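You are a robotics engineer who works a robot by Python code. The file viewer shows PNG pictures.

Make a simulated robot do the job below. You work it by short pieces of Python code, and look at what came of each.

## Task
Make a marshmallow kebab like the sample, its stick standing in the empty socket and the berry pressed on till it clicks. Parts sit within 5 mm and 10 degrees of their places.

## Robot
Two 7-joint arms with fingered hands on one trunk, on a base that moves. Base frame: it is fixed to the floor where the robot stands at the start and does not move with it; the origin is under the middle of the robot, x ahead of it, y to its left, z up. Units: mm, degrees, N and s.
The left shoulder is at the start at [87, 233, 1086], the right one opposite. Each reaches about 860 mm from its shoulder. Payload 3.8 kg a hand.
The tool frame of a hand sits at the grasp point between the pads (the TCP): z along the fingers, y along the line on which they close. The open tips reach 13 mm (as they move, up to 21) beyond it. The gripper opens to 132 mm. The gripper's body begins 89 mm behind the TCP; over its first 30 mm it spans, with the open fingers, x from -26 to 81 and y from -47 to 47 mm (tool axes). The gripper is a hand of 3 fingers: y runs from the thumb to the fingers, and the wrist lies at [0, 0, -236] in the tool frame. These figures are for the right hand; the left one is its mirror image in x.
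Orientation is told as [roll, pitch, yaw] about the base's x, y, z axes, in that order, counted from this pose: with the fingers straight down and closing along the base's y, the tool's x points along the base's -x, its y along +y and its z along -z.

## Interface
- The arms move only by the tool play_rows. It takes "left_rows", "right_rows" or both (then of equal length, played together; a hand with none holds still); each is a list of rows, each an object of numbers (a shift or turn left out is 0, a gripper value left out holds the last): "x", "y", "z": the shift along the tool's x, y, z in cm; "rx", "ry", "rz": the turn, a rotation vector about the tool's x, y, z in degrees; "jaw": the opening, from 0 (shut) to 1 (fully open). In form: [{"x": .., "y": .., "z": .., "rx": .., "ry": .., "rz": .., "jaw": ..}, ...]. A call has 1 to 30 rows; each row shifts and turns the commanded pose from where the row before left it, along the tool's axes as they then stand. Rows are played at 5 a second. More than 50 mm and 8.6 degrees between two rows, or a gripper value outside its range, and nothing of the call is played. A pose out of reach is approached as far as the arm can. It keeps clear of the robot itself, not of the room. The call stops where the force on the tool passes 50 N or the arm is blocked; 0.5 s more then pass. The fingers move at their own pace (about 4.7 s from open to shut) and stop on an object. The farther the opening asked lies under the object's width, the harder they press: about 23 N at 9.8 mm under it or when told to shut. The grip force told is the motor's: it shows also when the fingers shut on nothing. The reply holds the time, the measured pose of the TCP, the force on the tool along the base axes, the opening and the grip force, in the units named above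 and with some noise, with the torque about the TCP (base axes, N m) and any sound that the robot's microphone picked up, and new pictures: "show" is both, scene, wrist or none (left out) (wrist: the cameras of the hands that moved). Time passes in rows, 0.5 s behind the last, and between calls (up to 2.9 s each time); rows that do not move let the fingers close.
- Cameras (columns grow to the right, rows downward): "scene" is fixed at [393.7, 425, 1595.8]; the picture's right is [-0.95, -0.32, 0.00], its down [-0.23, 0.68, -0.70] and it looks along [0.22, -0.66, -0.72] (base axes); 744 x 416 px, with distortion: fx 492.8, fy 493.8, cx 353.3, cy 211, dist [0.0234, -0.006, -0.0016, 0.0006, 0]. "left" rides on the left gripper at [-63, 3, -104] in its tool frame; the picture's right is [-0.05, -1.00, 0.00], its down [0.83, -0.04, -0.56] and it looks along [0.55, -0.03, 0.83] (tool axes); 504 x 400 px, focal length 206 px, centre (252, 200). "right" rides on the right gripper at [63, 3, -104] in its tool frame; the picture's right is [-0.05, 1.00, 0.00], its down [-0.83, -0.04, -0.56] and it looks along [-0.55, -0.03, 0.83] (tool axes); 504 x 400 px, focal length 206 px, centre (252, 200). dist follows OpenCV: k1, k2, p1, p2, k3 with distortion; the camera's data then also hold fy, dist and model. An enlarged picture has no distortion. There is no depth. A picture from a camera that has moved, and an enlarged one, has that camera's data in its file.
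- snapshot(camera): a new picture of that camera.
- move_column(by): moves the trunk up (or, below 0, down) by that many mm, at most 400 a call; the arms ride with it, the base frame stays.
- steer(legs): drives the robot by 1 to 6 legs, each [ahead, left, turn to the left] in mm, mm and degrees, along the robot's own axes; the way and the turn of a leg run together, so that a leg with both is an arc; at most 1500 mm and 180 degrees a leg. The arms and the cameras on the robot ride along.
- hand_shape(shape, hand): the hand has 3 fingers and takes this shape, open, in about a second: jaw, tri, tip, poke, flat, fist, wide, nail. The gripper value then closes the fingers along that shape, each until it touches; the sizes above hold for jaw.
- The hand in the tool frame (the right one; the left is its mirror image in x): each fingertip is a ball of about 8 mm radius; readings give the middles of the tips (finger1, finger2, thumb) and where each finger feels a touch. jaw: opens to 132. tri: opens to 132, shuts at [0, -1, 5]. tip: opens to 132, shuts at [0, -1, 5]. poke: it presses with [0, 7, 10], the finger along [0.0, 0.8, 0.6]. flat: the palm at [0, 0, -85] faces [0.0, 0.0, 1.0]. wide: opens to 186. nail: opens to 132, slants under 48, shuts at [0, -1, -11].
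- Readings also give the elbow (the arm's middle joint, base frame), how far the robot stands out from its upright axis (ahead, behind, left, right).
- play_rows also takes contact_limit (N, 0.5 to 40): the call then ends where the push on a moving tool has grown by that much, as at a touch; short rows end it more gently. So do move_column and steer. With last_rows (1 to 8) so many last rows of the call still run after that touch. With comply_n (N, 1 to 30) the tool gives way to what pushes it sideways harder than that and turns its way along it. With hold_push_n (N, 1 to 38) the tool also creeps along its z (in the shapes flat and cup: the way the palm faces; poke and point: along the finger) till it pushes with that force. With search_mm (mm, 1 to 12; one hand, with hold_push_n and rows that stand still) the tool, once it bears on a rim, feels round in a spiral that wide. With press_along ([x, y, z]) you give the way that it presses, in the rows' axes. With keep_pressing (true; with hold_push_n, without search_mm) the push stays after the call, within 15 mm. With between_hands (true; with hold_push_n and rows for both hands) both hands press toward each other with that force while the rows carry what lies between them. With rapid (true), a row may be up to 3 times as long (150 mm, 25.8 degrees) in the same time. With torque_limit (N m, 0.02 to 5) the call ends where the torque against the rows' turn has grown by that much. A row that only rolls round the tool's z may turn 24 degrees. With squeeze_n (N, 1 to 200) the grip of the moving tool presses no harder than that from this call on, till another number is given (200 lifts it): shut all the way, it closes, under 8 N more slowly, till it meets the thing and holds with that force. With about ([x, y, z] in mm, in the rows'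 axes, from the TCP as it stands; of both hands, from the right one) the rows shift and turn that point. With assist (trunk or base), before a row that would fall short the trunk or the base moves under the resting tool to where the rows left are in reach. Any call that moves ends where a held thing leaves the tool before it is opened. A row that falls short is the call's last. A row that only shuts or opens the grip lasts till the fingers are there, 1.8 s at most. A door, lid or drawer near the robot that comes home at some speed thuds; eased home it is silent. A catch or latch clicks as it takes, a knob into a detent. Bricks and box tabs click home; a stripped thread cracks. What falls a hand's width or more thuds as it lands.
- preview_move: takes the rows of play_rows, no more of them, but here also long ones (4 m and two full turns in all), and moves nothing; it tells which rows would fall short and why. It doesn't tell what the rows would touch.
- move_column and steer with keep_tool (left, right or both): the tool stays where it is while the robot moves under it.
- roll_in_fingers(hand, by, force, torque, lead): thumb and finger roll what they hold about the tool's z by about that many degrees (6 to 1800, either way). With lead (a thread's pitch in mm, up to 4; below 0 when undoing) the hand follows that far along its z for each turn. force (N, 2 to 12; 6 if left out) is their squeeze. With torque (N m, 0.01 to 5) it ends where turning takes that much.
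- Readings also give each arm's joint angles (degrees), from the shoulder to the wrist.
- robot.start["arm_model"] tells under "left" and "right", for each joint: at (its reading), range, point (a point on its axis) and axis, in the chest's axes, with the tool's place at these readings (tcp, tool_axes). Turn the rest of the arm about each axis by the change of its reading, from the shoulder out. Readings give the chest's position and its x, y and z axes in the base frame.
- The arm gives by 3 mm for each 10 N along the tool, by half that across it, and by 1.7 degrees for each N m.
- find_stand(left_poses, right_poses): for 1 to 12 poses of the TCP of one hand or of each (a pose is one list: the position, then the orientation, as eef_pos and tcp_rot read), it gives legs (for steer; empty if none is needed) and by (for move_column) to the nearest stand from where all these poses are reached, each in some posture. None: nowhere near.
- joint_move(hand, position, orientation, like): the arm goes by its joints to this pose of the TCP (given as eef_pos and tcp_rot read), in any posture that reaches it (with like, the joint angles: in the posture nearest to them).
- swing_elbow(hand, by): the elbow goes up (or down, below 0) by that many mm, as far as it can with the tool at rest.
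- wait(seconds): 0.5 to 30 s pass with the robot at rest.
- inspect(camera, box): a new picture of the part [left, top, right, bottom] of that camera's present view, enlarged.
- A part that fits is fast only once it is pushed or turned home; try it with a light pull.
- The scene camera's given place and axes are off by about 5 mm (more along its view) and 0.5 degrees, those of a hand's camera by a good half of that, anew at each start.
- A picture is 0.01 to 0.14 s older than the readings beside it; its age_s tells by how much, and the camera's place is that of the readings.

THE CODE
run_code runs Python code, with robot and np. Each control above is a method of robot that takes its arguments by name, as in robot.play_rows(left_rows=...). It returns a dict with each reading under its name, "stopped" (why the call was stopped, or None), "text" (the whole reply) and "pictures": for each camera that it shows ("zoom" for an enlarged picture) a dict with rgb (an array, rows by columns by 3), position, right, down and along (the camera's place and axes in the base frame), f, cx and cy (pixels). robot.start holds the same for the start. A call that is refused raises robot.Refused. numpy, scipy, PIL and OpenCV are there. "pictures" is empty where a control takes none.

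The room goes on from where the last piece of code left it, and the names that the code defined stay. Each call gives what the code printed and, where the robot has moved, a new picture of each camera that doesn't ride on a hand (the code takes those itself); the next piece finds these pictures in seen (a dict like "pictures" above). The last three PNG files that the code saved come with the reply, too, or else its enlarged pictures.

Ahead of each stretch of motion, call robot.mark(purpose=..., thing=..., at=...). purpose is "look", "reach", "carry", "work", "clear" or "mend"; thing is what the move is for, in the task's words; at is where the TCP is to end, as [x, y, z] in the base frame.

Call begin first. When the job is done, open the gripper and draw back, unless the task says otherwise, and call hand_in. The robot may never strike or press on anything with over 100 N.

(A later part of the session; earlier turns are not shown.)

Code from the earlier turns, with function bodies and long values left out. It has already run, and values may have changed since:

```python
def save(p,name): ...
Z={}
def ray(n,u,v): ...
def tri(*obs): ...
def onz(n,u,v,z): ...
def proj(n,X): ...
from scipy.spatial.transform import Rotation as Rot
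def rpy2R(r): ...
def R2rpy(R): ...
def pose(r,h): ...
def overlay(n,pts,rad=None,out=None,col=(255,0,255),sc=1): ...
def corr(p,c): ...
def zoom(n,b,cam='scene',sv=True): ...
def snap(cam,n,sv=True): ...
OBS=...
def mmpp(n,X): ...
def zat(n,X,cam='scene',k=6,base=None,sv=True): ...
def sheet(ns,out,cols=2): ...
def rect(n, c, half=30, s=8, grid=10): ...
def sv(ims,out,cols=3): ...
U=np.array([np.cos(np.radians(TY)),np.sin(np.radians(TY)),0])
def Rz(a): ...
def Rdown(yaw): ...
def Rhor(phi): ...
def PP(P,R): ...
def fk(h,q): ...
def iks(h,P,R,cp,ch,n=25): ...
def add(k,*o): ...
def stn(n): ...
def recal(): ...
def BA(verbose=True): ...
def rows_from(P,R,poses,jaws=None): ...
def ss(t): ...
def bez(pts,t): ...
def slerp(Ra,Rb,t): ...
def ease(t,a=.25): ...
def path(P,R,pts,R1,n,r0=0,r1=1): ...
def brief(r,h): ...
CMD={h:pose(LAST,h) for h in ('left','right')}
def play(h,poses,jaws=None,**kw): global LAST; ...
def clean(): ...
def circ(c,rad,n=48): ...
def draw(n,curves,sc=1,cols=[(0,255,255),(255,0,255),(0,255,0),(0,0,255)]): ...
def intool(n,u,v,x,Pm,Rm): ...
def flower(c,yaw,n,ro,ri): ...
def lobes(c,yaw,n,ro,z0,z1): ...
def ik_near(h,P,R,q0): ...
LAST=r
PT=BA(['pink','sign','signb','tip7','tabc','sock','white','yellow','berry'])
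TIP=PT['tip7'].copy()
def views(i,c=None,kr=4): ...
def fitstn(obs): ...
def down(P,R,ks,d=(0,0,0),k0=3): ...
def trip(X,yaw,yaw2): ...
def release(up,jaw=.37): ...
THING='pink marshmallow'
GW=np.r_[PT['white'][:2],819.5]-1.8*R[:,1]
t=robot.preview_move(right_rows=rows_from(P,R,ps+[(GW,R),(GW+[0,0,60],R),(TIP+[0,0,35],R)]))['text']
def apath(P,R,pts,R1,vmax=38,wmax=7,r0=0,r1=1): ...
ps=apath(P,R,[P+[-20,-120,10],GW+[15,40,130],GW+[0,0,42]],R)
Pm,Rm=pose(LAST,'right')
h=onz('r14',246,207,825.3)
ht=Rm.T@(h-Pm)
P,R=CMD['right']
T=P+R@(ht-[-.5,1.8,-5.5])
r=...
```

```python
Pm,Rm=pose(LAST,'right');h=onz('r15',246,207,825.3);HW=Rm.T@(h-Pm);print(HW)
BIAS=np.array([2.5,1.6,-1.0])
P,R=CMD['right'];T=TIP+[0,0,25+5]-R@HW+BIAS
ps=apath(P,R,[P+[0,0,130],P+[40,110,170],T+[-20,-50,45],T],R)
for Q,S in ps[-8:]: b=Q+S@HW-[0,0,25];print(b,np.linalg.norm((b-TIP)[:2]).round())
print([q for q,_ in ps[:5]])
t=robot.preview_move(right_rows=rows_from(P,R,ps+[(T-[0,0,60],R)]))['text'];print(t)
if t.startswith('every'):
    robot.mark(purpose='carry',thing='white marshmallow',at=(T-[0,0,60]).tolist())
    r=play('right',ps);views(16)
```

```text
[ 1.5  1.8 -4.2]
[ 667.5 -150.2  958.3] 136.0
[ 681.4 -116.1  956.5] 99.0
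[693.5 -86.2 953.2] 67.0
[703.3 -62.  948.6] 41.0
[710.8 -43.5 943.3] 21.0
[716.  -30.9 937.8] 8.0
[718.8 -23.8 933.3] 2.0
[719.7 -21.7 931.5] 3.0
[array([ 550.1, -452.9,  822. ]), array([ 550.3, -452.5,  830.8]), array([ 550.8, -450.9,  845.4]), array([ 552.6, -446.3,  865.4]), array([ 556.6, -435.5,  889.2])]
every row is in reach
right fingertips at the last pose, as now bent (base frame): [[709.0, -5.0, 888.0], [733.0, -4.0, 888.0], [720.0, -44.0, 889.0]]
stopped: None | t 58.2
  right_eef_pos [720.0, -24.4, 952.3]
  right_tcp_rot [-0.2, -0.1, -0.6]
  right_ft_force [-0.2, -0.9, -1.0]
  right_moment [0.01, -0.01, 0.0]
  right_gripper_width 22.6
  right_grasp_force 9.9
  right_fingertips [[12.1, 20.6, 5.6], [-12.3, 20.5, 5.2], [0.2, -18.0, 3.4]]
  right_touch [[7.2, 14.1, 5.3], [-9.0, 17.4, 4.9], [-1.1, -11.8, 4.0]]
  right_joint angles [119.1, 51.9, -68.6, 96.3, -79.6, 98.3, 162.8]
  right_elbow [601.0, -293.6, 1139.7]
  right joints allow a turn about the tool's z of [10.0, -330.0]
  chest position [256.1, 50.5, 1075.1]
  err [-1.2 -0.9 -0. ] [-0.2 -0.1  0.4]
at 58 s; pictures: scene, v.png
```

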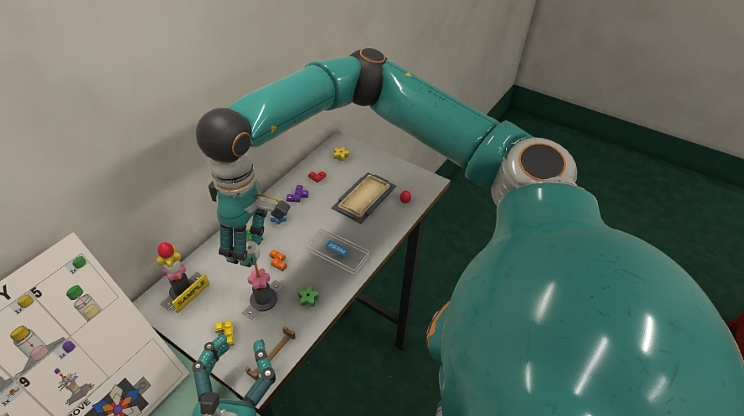

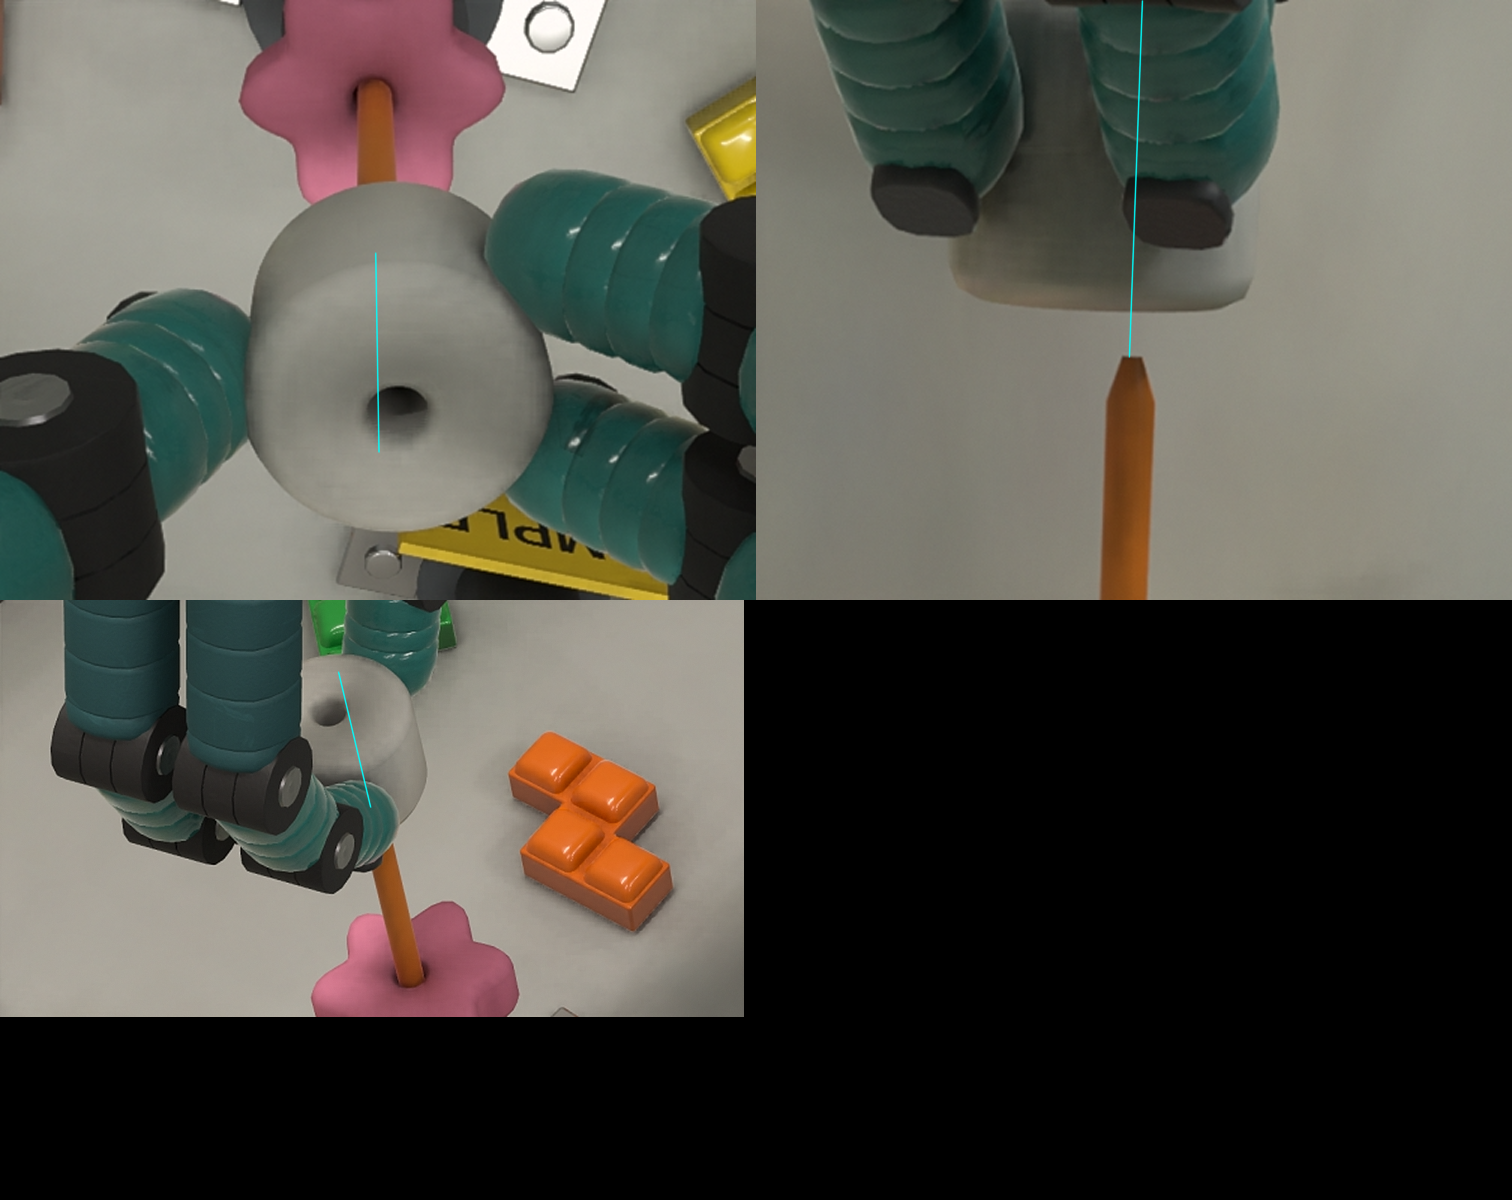

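```python
print(tri(('r16',265,276),('s16',328,112)),TIP)
P,R=CMD['right'];T=P+[-2.5,-1.9,-3]
r=play('right',path(P,R,[T],R,3))
views(17)
```

```text
(array([720.2, -21.5, 956.8]), array([0.1, 0.1])) [717.2 -23.3 927.5]
stopped: None | t 59.1
  right_eef_pos [718.2, -25.7, 949.4]
  right_tcp_rot [-0.2, -0.1, -0.6]
  right_ft_force [-1.2, -0.4, -0.2]
  right_moment [0.03, 0.01, -0.03]
  right_gripper_width 22.6
  right_grasp_force 9.5
  right_fingertips [[12.1, 20.6, 5.6], [-12.3, 20.5, 5.2], [0.2, -18.0, 3.4]]
  right_touch [[7.2, 14.0, 5.0], [-8.8, 16.0, 4.8], [-1.1, -11.3, 3.8]]
  right_joint angles [118.7, 52.4, -68.6, 97.2, -79.6, 98.0, 163.1]
  right_elbow [602.3, -296.6, 1139.5]
  right joints allow a turn about the tool's z of [10.0, -330.0]
  chest position [256.0, 50.5, 1075.1]
  err [-0.5 -0.3  0.1] [-0.2 -0.1  0.4]
at 59 s; pictures: scene, v.png
```

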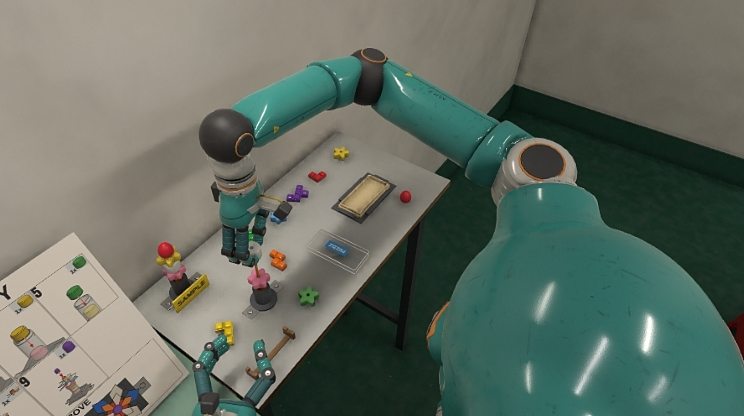

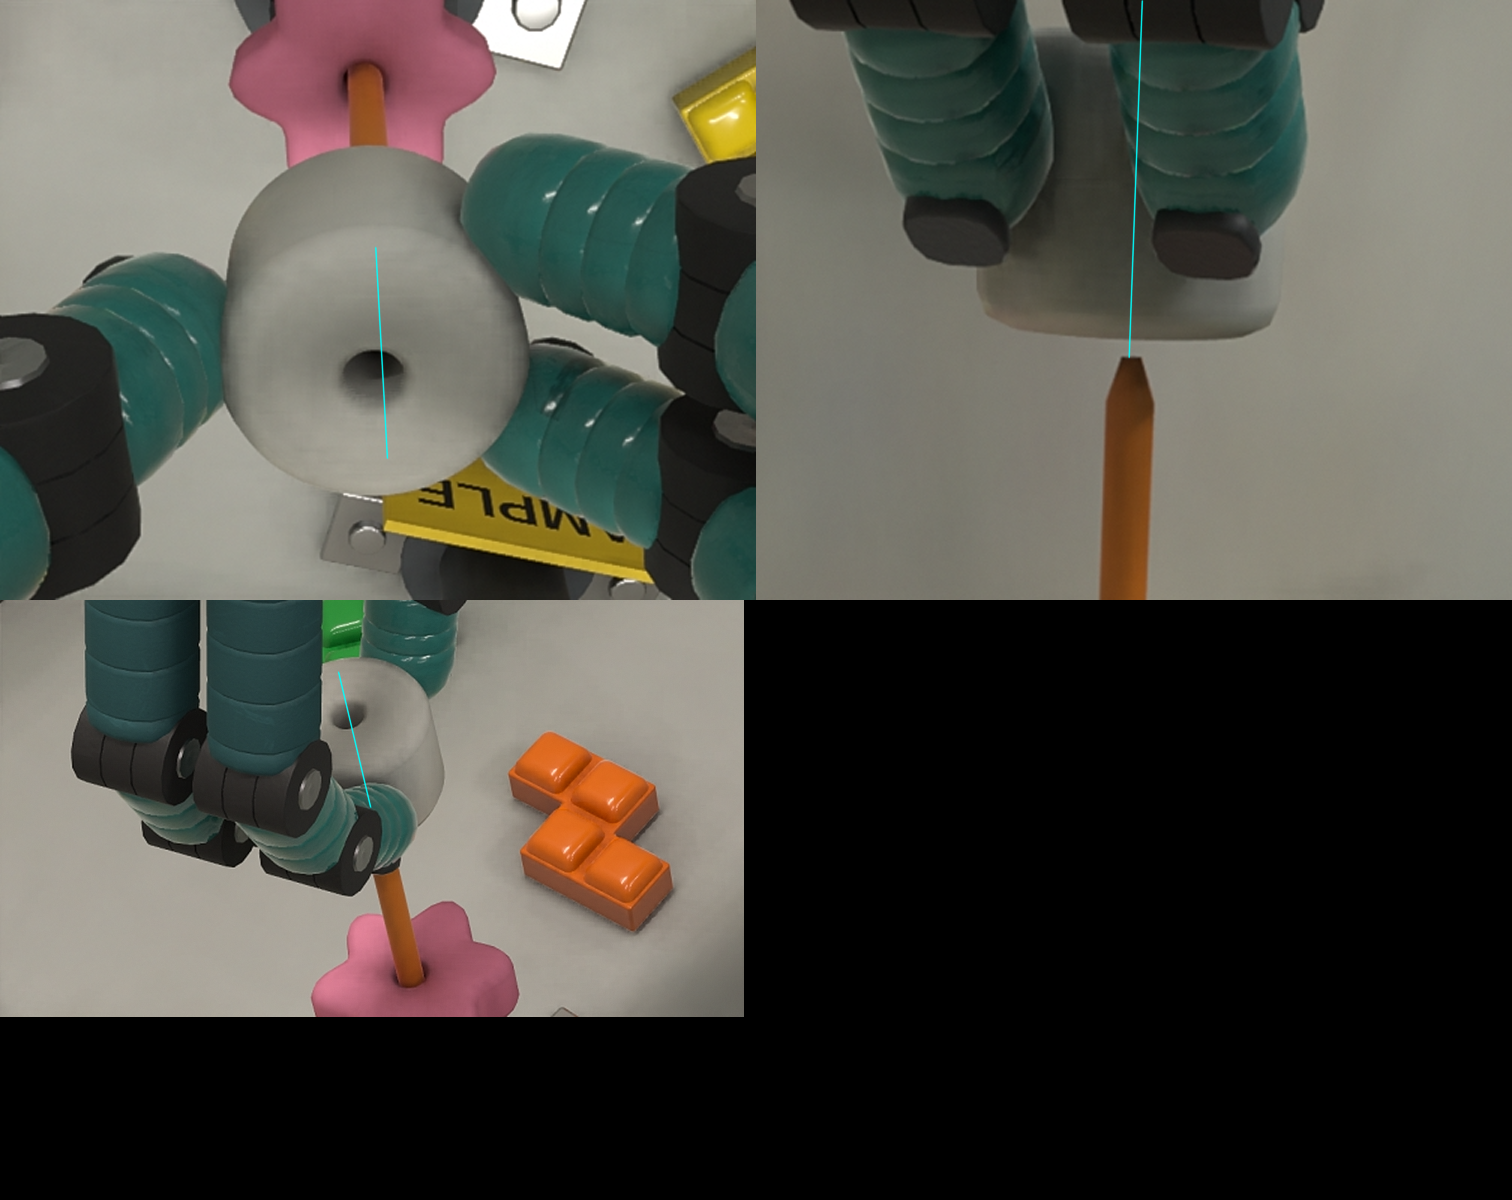

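```python
P,R=CMD['right']
r=play('right',down(P,R,[2,4,7,11,16,21,26,31,36,41,46,50,53.5,56,57.3],(-.3,.8,0),40),contact_limit=5)
views(18,np.r_[TIP[:2],LAST['right_eef_pos'][2]-15])
```

```text
stopped: None | t 62.3
  right_eef_pos [716.8, -26.3, 893.5]
  right_tcp_rot [-0.2, -0.2, -0.5]
  right_ft_force [-0.6, 0.2, 2.1]
  right_moment [0.03, 0.01, 0.0]
  right_gripper_width 22.6
  right_grasp_force 9.9
  right_fingertips [[12.5, 18.9, 4.7], [-12.3, 20.5, 5.2], [0.2, -18.0, 3.4]]
  right_touch [[7.7, 13.4, 5.4], [-8.6, 15.7, 5.1], [-0.9, -11.6, 5.0]]
  right_joint angles [113.5, 51.8, -71.0, 99.7, -84.6, 93.1, 164.1]
  right_elbow [604.2, -298.4, 1112.5]
  right joints allow a turn about the tool's z of [10.0, -330.0]
  chest position [255.8, 50.5, 1075.2]
  err [-1.6 -1.7  1.5] [-0.2 -0.2  0.5]
at 62 s; pictures: scene, v.png
```

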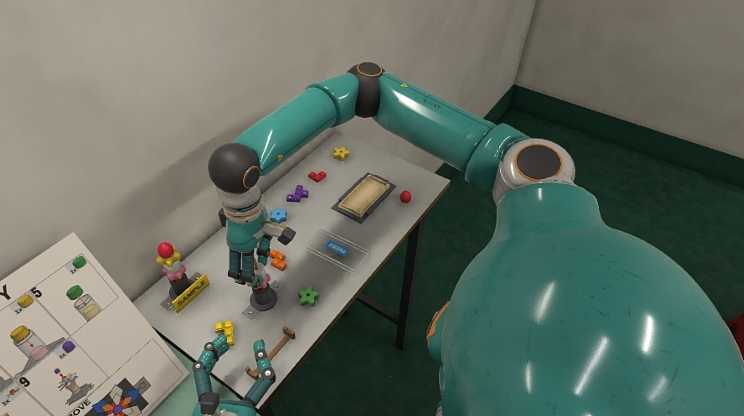

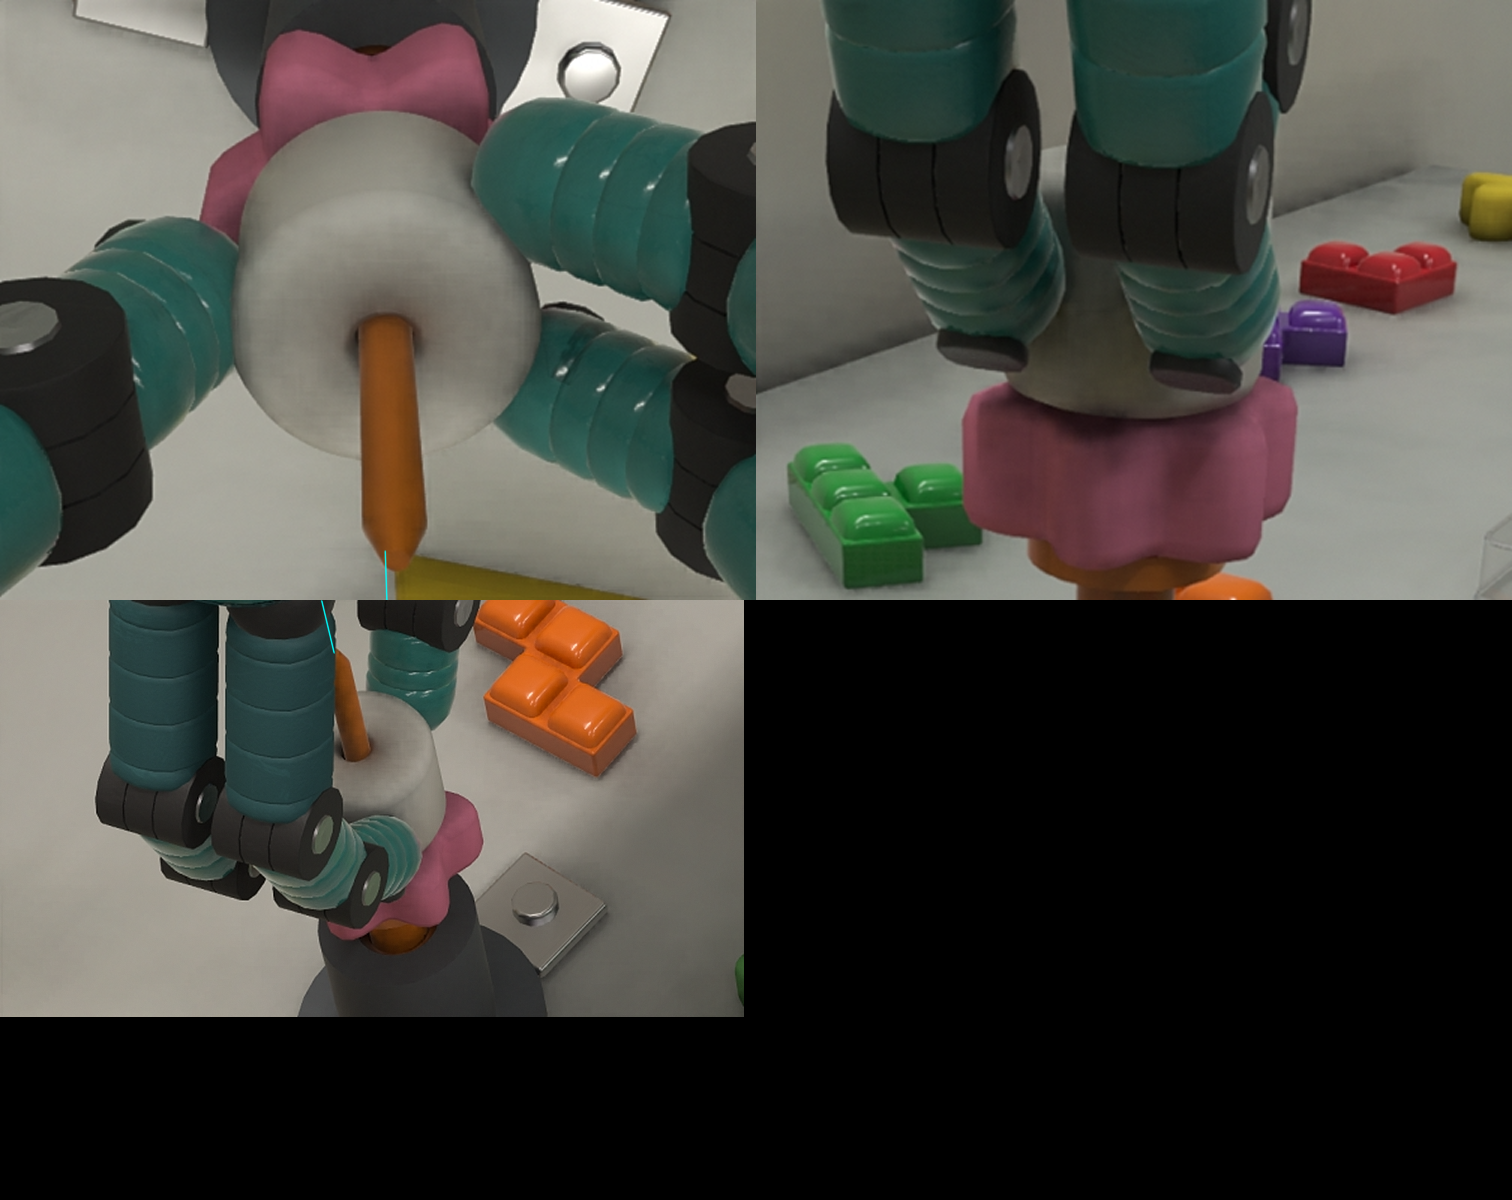

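```python
Y,e=tri(('r14y',248,216),*OBS['yellow']);print(Y,e,'u',Y@U,'wall',onz('r14y',0,338,800.5)@U,onz('r14y',420,399,800.5)@U)
THING='white marshmallow';r=release(58,.33)
P,R=CMD['right'];RY=Rdown(34.6);GY=np.r_[Y[:2],815.5]-2*RY[:,1]
ps=apath(P,R,[P+[-10,-120,10],GY+[-15,30,130],GY+[0,1.5,39]],RY)
t=robot.preview_move(right_rows=rows_from(P,R,ps+[(GY,RY),(GY+[0,0,60],RY),(TIP+[0,0,35],Rdown(38))]))['text'];print(t)
if t.startswith('every') and not r['stopped'] and onz('r14y',0,338,800.5)@U-Y@U>63:
    robot.mark(purpose='reach',thing='yellow marshmallow',at=GY.tolist())
    r=play('right',ps)
    snap('right','R19');zat('r19',Y,'right',k=4,sv=False);zat('s19',GY+[0,0,40],k=5,sv=False);zat('l19',TIP-[0,0,40],'left',k=4,sv=False)
    sv([Z['r19']['rgb'],Z['l19']['rgb'],Z['s19']['rgb'],rect('r19',np.r_[Y[:2],815.5])],'sh1.png',2)
```

```text
[ 713.1 -469.1  816.3] [1.1 0.6 0.6] u 820.7965605018495 wall 892.9972563361436 892.9899054953246
stopped: None | t 65.0
  right_eef_pos [717.4, -26.0, 950.9]
  right_tcp_rot [-0.2, -0.1, -0.5]
  right_ft_force [-1.1, -1.1, 0.6]
  right_moment [0.0, 0.02, 0.01]
  right_gripper_width 42.8
  right_grasp_force 0.0
  right_fingertips [[12.3, 29.4, 4.8], [-12.4, 29.1, 5.1], [-0.1, -31.4, 4.3]]
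  right_joint angles [118.5, 52.2, -68.1, 97.1, -79.8, 98.4, 163.2]
  right_elbow [597.8, -297.5, 1140.0]
  right joints allow a turn about the tool's z of [10.0, -330.0]
  chest position [256.1, 50.4, 1075.1]
  err [-1.  -1.4  0.9] [-0.2 -0.1  0.5]
every row is in reach
right fingertips at the last pose, as now bent (base frame): [[689.0, -9.0, 958.0], [708.0, 6.0, 958.0], [736.0, -49.0, 959.0]]
stopped: None | t 69.0
  right_eef_pos [717.0, -471.4, 855.9]
  right_tcp_rot [-0.2, 0.2, 35.0]
  right_ft_force [0.7, -0.5, -0.2]
  right_moment [0.01, 0.07, 0.04]
  right_gripper_width 42.8
  right_grasp_force 0.0
  right_fingertips [[12.3, 29.4, 4.8], [-12.4, 29.1, 5.1], [-0.1, -31.4, 4.3]]
  right_joint angles [89.3, 97.4, -68.7, 82.9, -78.6, 82.4, 63.0]
  right_elbow [419.7, -484.7, 1125.5]
  right joints allow a turn about the tool's z of [110.0, -230.0]
  chest position [255.0, 49.5, 1074.1]
  err [ 2.7 -2.1  1.4] [-0.3  0.1  0.4]
at 69 s; pictures: scene, R19.png, sh1.png
```

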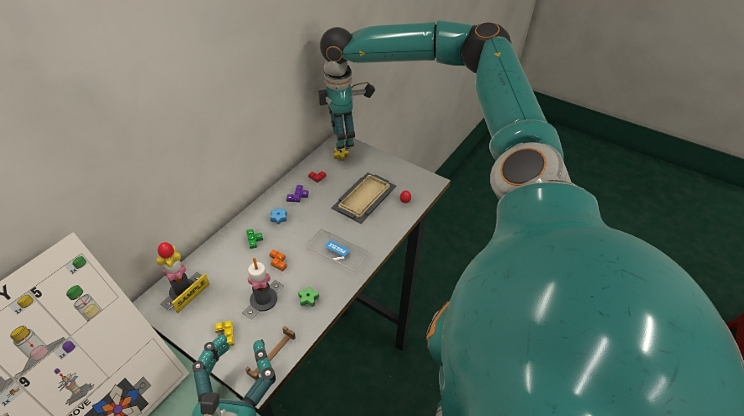

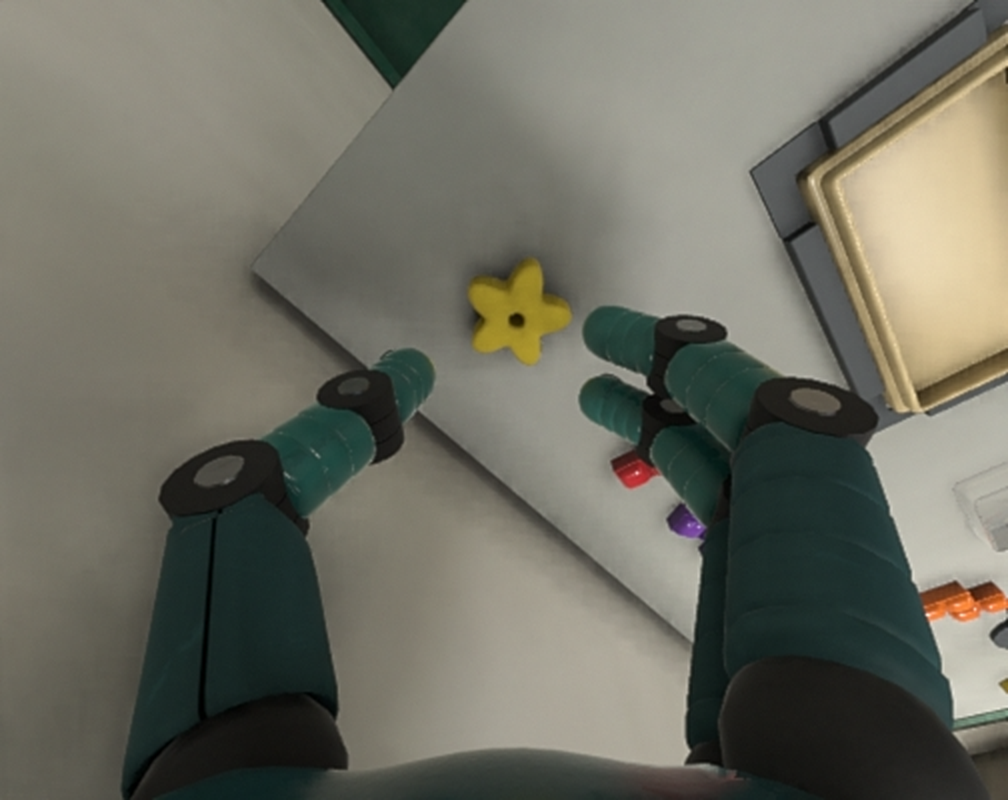

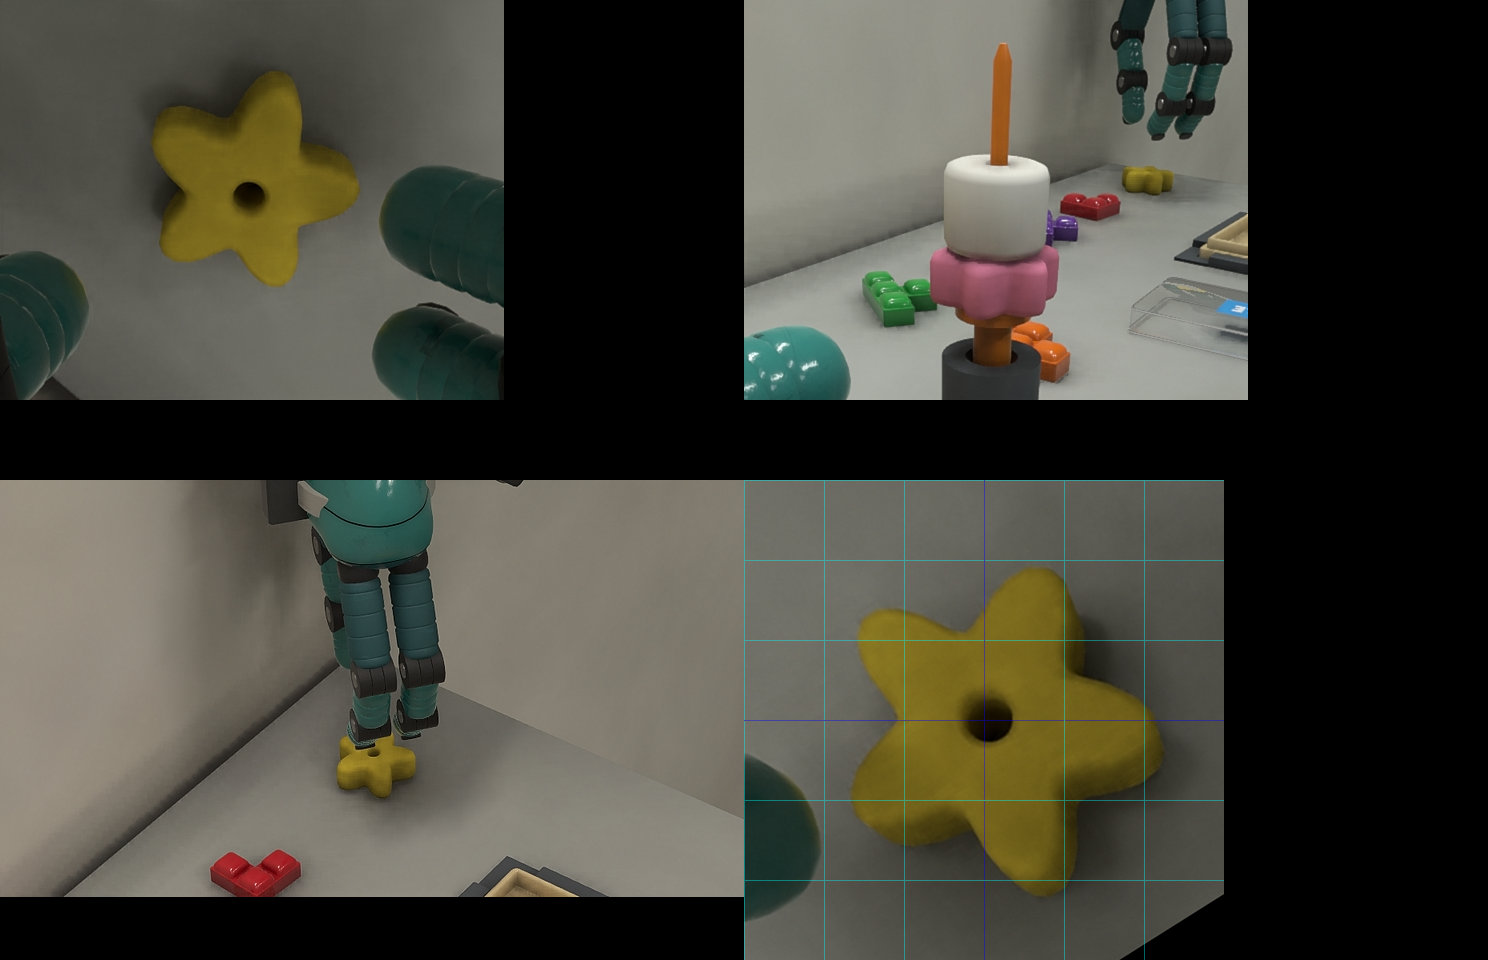

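```python
Pm,Rm=pose(LAST,'right');h=onz('r19',249.5,197,815.5);ht=Rm.T@(h-Pm);print(h,ht)
P,R=CMD['right'];T=P+R@(ht-[0,2.2,0.2])
r=play('right',path(P,R,[np.r_[T[:2],P[2]-12],T],R,6),[.3]*6,contact_limit=5)
if not r['stopped']:
    r=play('right',[CMD['right']]*3,[0]*3,squeeze_n=10)
zat('r20',Y,'right',k=4,sv=False);zat('l20',GY+[0,0,10],'left',k=10,sv=False)
sheet(['r20','l20'],'sh1.png',2)
```

```text
[ 713.3 -469.5  815.5] [ 1.8  3.8 40.4]
stopped: None | t 71.1
  right_eef_pos [714.7, -470.0, 816.4]
  right_tcp_rot [-0.2, 0.2, 35.0]
  right_ft_force [0.8, -0.3, 0.5]
  right_moment [0.0, -0.03, 0.02]
  right_gripper_width 40.2
  right_grasp_force 0.1
  right_fingertips [[12.4, 26.8, 4.5], [-11.9, 28.7, 5.1], [0.3, -29.6, 4.6]]
  right_joint angles [85.3, 96.3, -69.9, 83.7, -79.2, 76.9, 63.5]
  right_elbow [422.5, -481.7, 1115.2]
  right joints allow a turn about the tool's z of [110.0, -230.0]
  chest position [255.0, 49.5, 1074.1]
  err [ 2.8 -1.   2.1] [-0.3  0.1  0.4]
stopped: None | t 73.0
  right_eef_pos [714.4, -470.0, 816.1]
  right_tcp_rot [-0.1, 0.2, 35.0]
  right_ft_force [0.0, -0.5, 1.4]
  right_mean force [-0.06, 0.1, 0.33]
  right_moment [0.05, 0.01, 0.0]
  right_gripper_width 21.9
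  right_grasp_force 7.3
  right_fingertips [[12.2, 19.6, 5.0], [-11.6, 16.5, 4.8], [0.3, -19.8, 4.5]]
  right_touch [[5.3, 15.7, 5.3], [-9.6, 13.2, 5.3], [-0.9, -14.2, 4.2]]
  right_joint angles [85.2, 96.3, -69.9, 83.7, -79.2, 76.9, 63.5]
  right_elbow [426.0, -484.4, 1117.2]
  right joints allow a turn about the tool's z of [110.0, -230.0]
  chest position [254.9, 49.6, 1074.1]
  err [ 2.5 -1.   1.8] [-0.2  0.1  0.4]
at 73 s; pictures: scene, sh1.png
```

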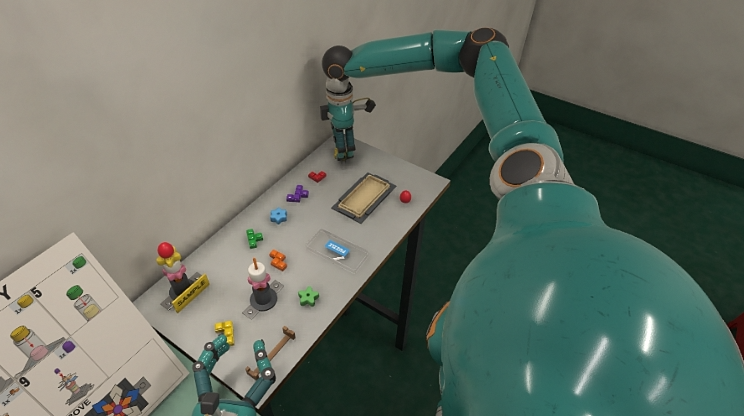

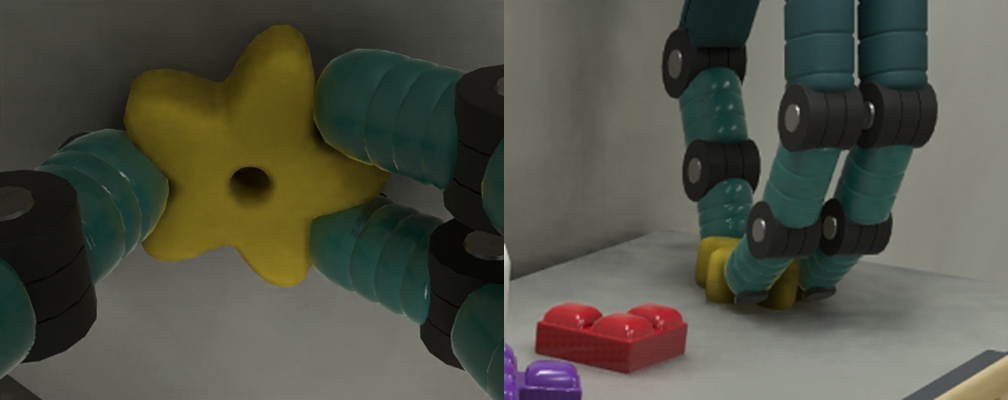

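```python
Pm,Rm=pose(LAST,'right');h=onz('r20',252,186,815.5);HY=Rm.T@(h-Pm);print(HY)
BIAS=np.array([0.2,0,-0.3])
P,R=CMD['right'];RT=Rdown(37);T=TIP+[0,0,15+4.5]-RT@HY+BIAS
ps=apath(P,R,[P+[0,0,130],P+[-10,110,170],T+[-5,-50,45],T],RT)
t=robot.preview_move(right_rows=rows_from(P,R,ps+[(T-[0,0,35],RT)]))['text'];print(t)
if t.startswith('every'):
    robot.mark(purpose='carry',thing='yellow marshmallow',at=(T-[0,0,34]).tolist())
    r=play('right',ps);views(21)
```

```text
[2.3 1.7 0.6]
every row is in reach
right fingertips at the last pose, as now bent (base frame): [[698.0, -17.0, 908.0], [719.0, -4.0, 908.0], [732.0, -40.0, 909.0]]
stopped: None | t 77.4
  right_eef_pos [719.8, -23.5, 947.4]
  right_tcp_rot [0.0, 0.1, 37.4]
  right_ft_force [0.3, -0.7, 1.1]
  right_moment [0.02, -0.01, 0.01]
  right_gripper_width 21.7
  right_grasp_force 7.5
  right_fingertips [[12.2, 19.6, 5.0], [-11.9, 18.0, 5.5], [0.3, -19.8, 4.5]]
  right_touch [[6.3, 15.8, 5.5], [-8.6, 12.8, 4.8], [-1.2, -13.9, 4.8]]
  right_joint angles [117.2, 51.4, -67.0, 96.4, -80.7, 98.9, 125.0]
  right_elbow [603.8, -293.0, 1133.3]
  right joints allow a turn about the tool's z of [50.0, -290.0]
  chest position [256.3, 49.5, 1074.1]
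  err [-0.5 -0.3  0.1] [-0.1  0.1  0.4]
at 77 s; pictures: scene, v.png
```

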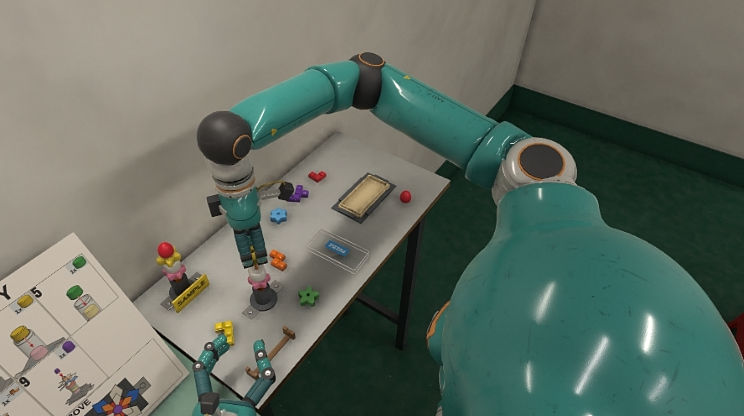

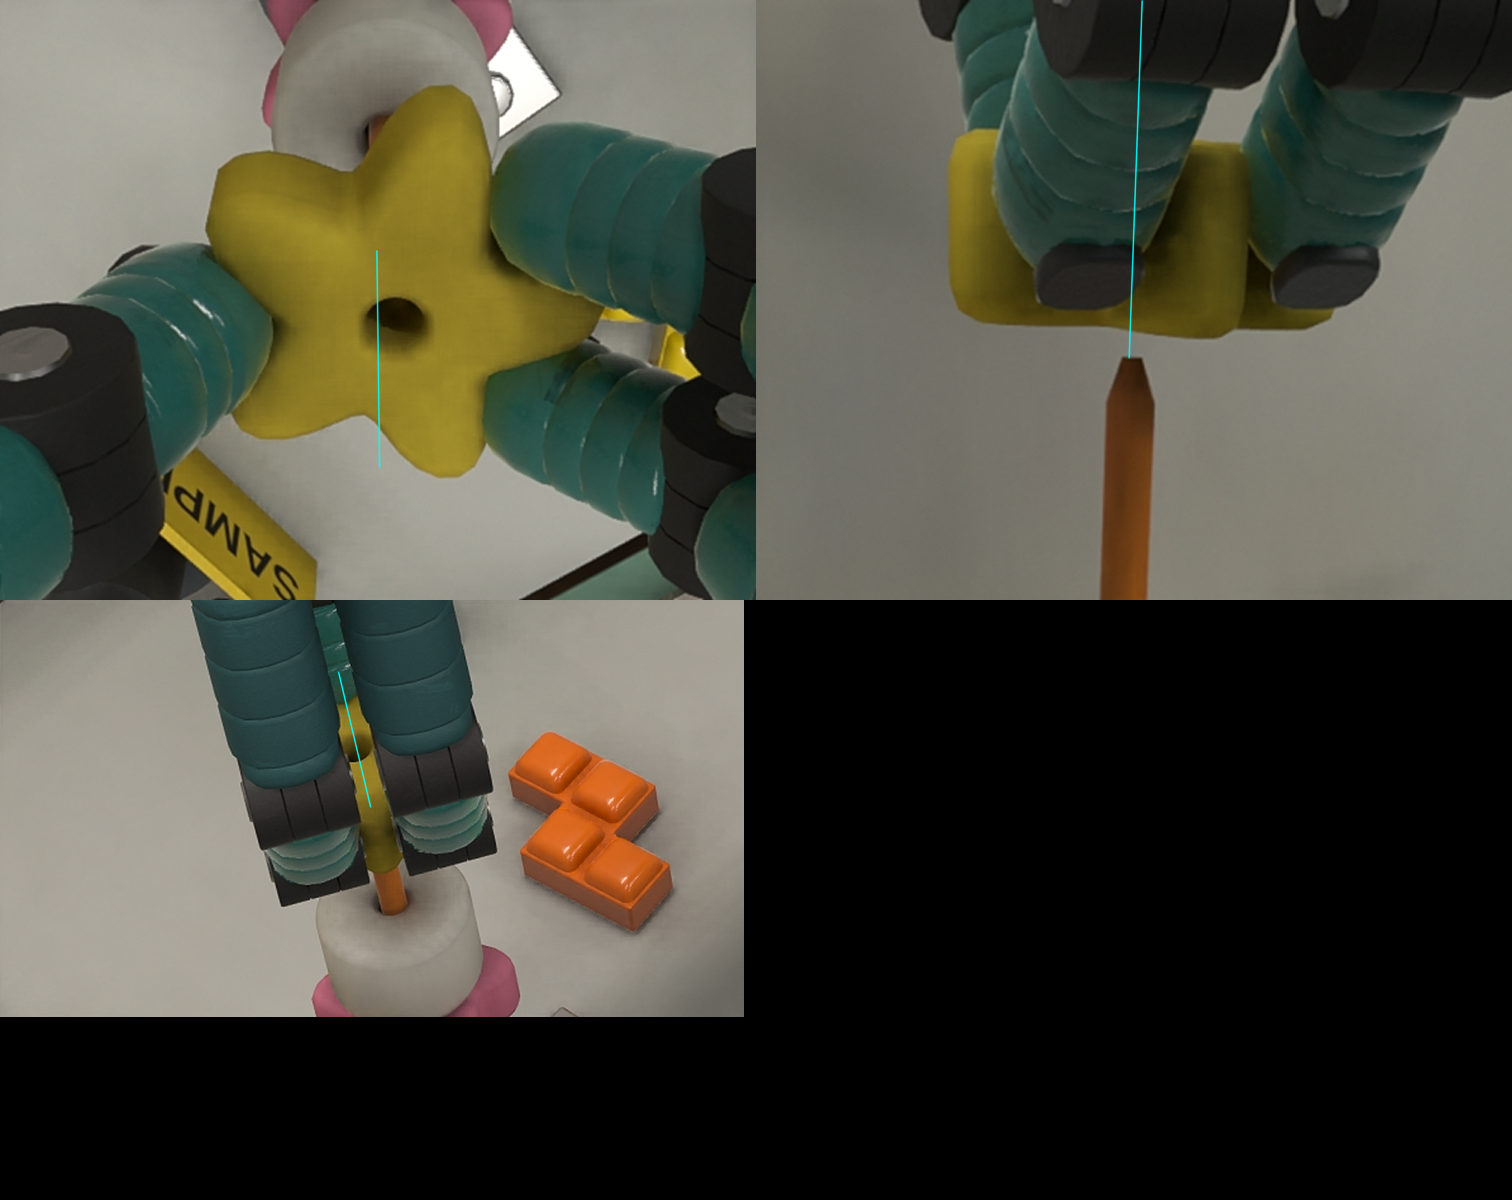

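```python
snap('right','R21',False)
h,e=tri(('r21',264,218),('s21',354,147));print(h,e,h-TIP,onz('r21',264,218,946.3)-TIP)
h=onz('r21',264,218,946.3)
cv=[flower(h-[0,0,2],55,5,20,11.5),flower(h-[0,0,13],55,5,20,11.5)]
sv([draw('r21',cv+[circ(h,3.5),circ(np.r_[TIP[:2],895],15),circ(np.r_[TIP[:2],898],2.5)],1.5),draw('l21',cv,1.5),draw('s21',[circ(h,3.5)],1.5),draw('R21',[circ(PT[k],2) for k in ['bolt1','bolt2','tabc','tabc2','tabc4','green']],1.8)],'v.png',2)
```

```text
[716.1 -22.3 946.5] [0.9 0.9] [-1.1  1.  18.9] [-2.   0.9 18.8]
at 77 s; pictures: none, as the robot has not moved
```

View /workdir/runs/start0/v.png

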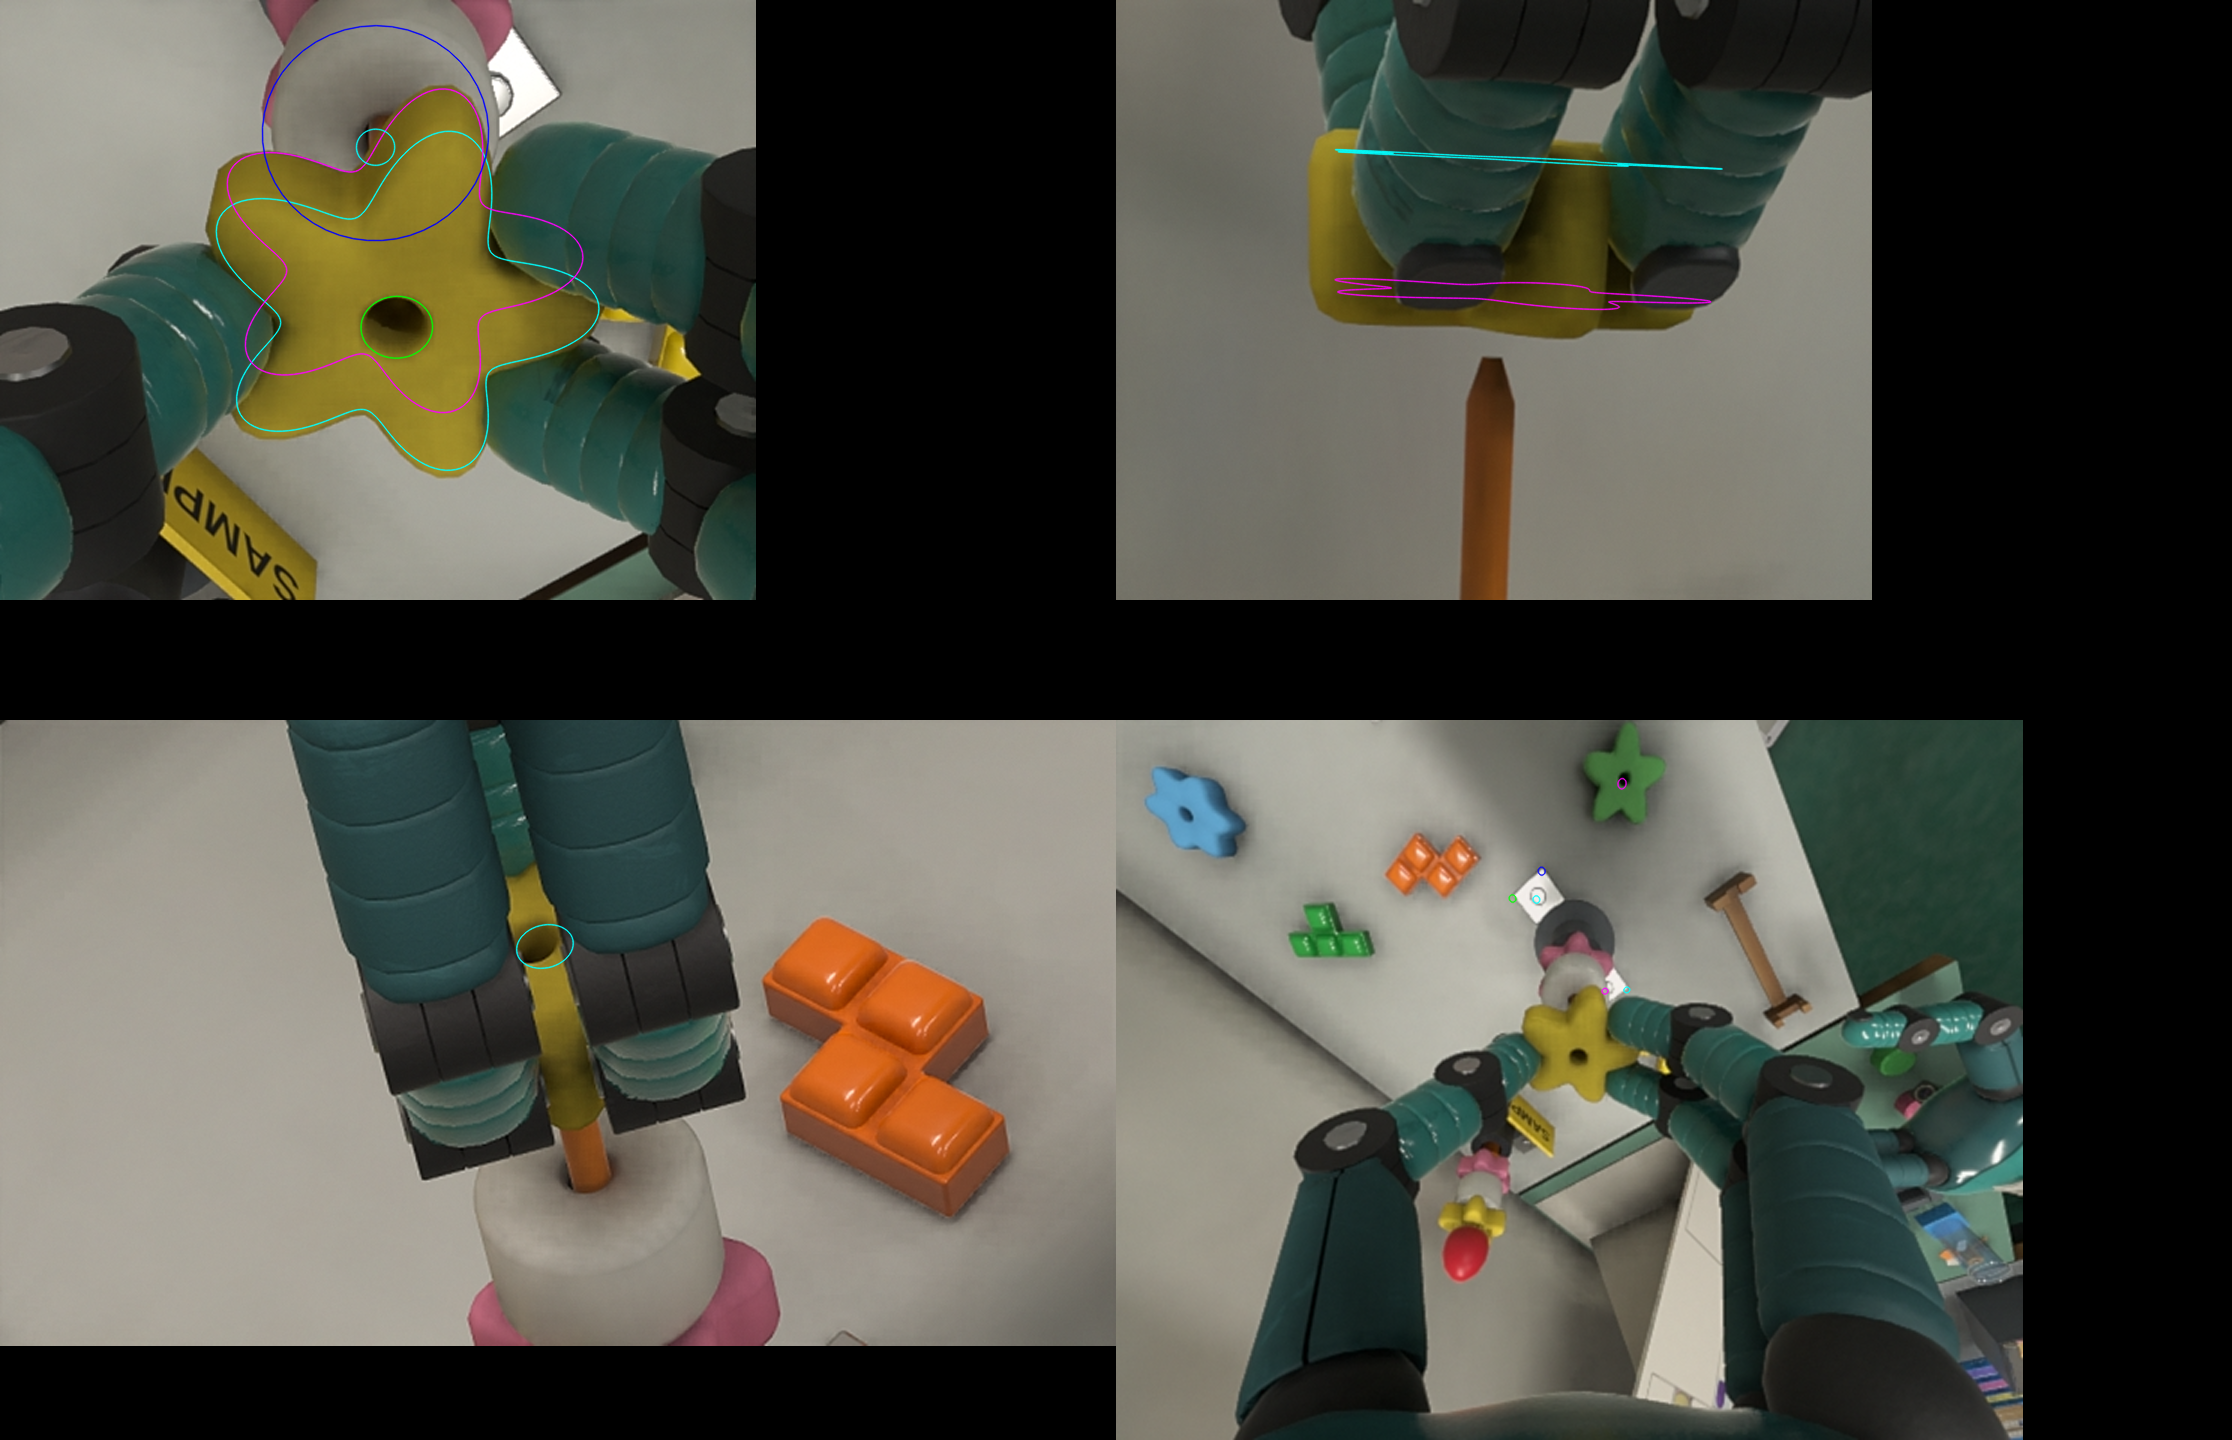

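```python
P,R=CMD['right']
r=play('right',down(P,R,[1.5,3.5,6,9,13,18,23,27,30,32,33.5],(.1,-.4,0),3),contact_limit=5)
views(22,np.r_[TIP[:2],LAST['right_eef_pos'][2]-15])
```

```text
stopped: None | t 79.9
  right_eef_pos [719.7, -23.6, 914.1]
  right_tcp_rot [0.2, 0.1, 37.6]
  right_ft_force [0.6, -0.6, 0.7]
  right_moment [0.01, 0.03, -0.01]
  right_gripper_width 22.1
  right_grasp_force 7.0
  right_fingertips [[12.1, 17.4, 5.2], [-12.5, 17.5, 4.9], [0.3, -19.8, 4.5]]
  right_touch [[7.4, 14.8, 4.3], [-8.8, 13.2, 5.4], [-0.5, -14.2, 4.6]]
  right_joint angles [114.1, 51.4, -68.3, 98.1, -83.4, 96.1, 125.3]
  right_elbow [602.6, -298.5, 1116.0]
  right joints allow a turn about the tool's z of [50.0, -290.0]
  chest position [256.3, 49.5, 1074.1]
  err [-0.7  0.   0.3] [0.1 0.2 0.6]
at 80 s; pictures: scene, v.png
```

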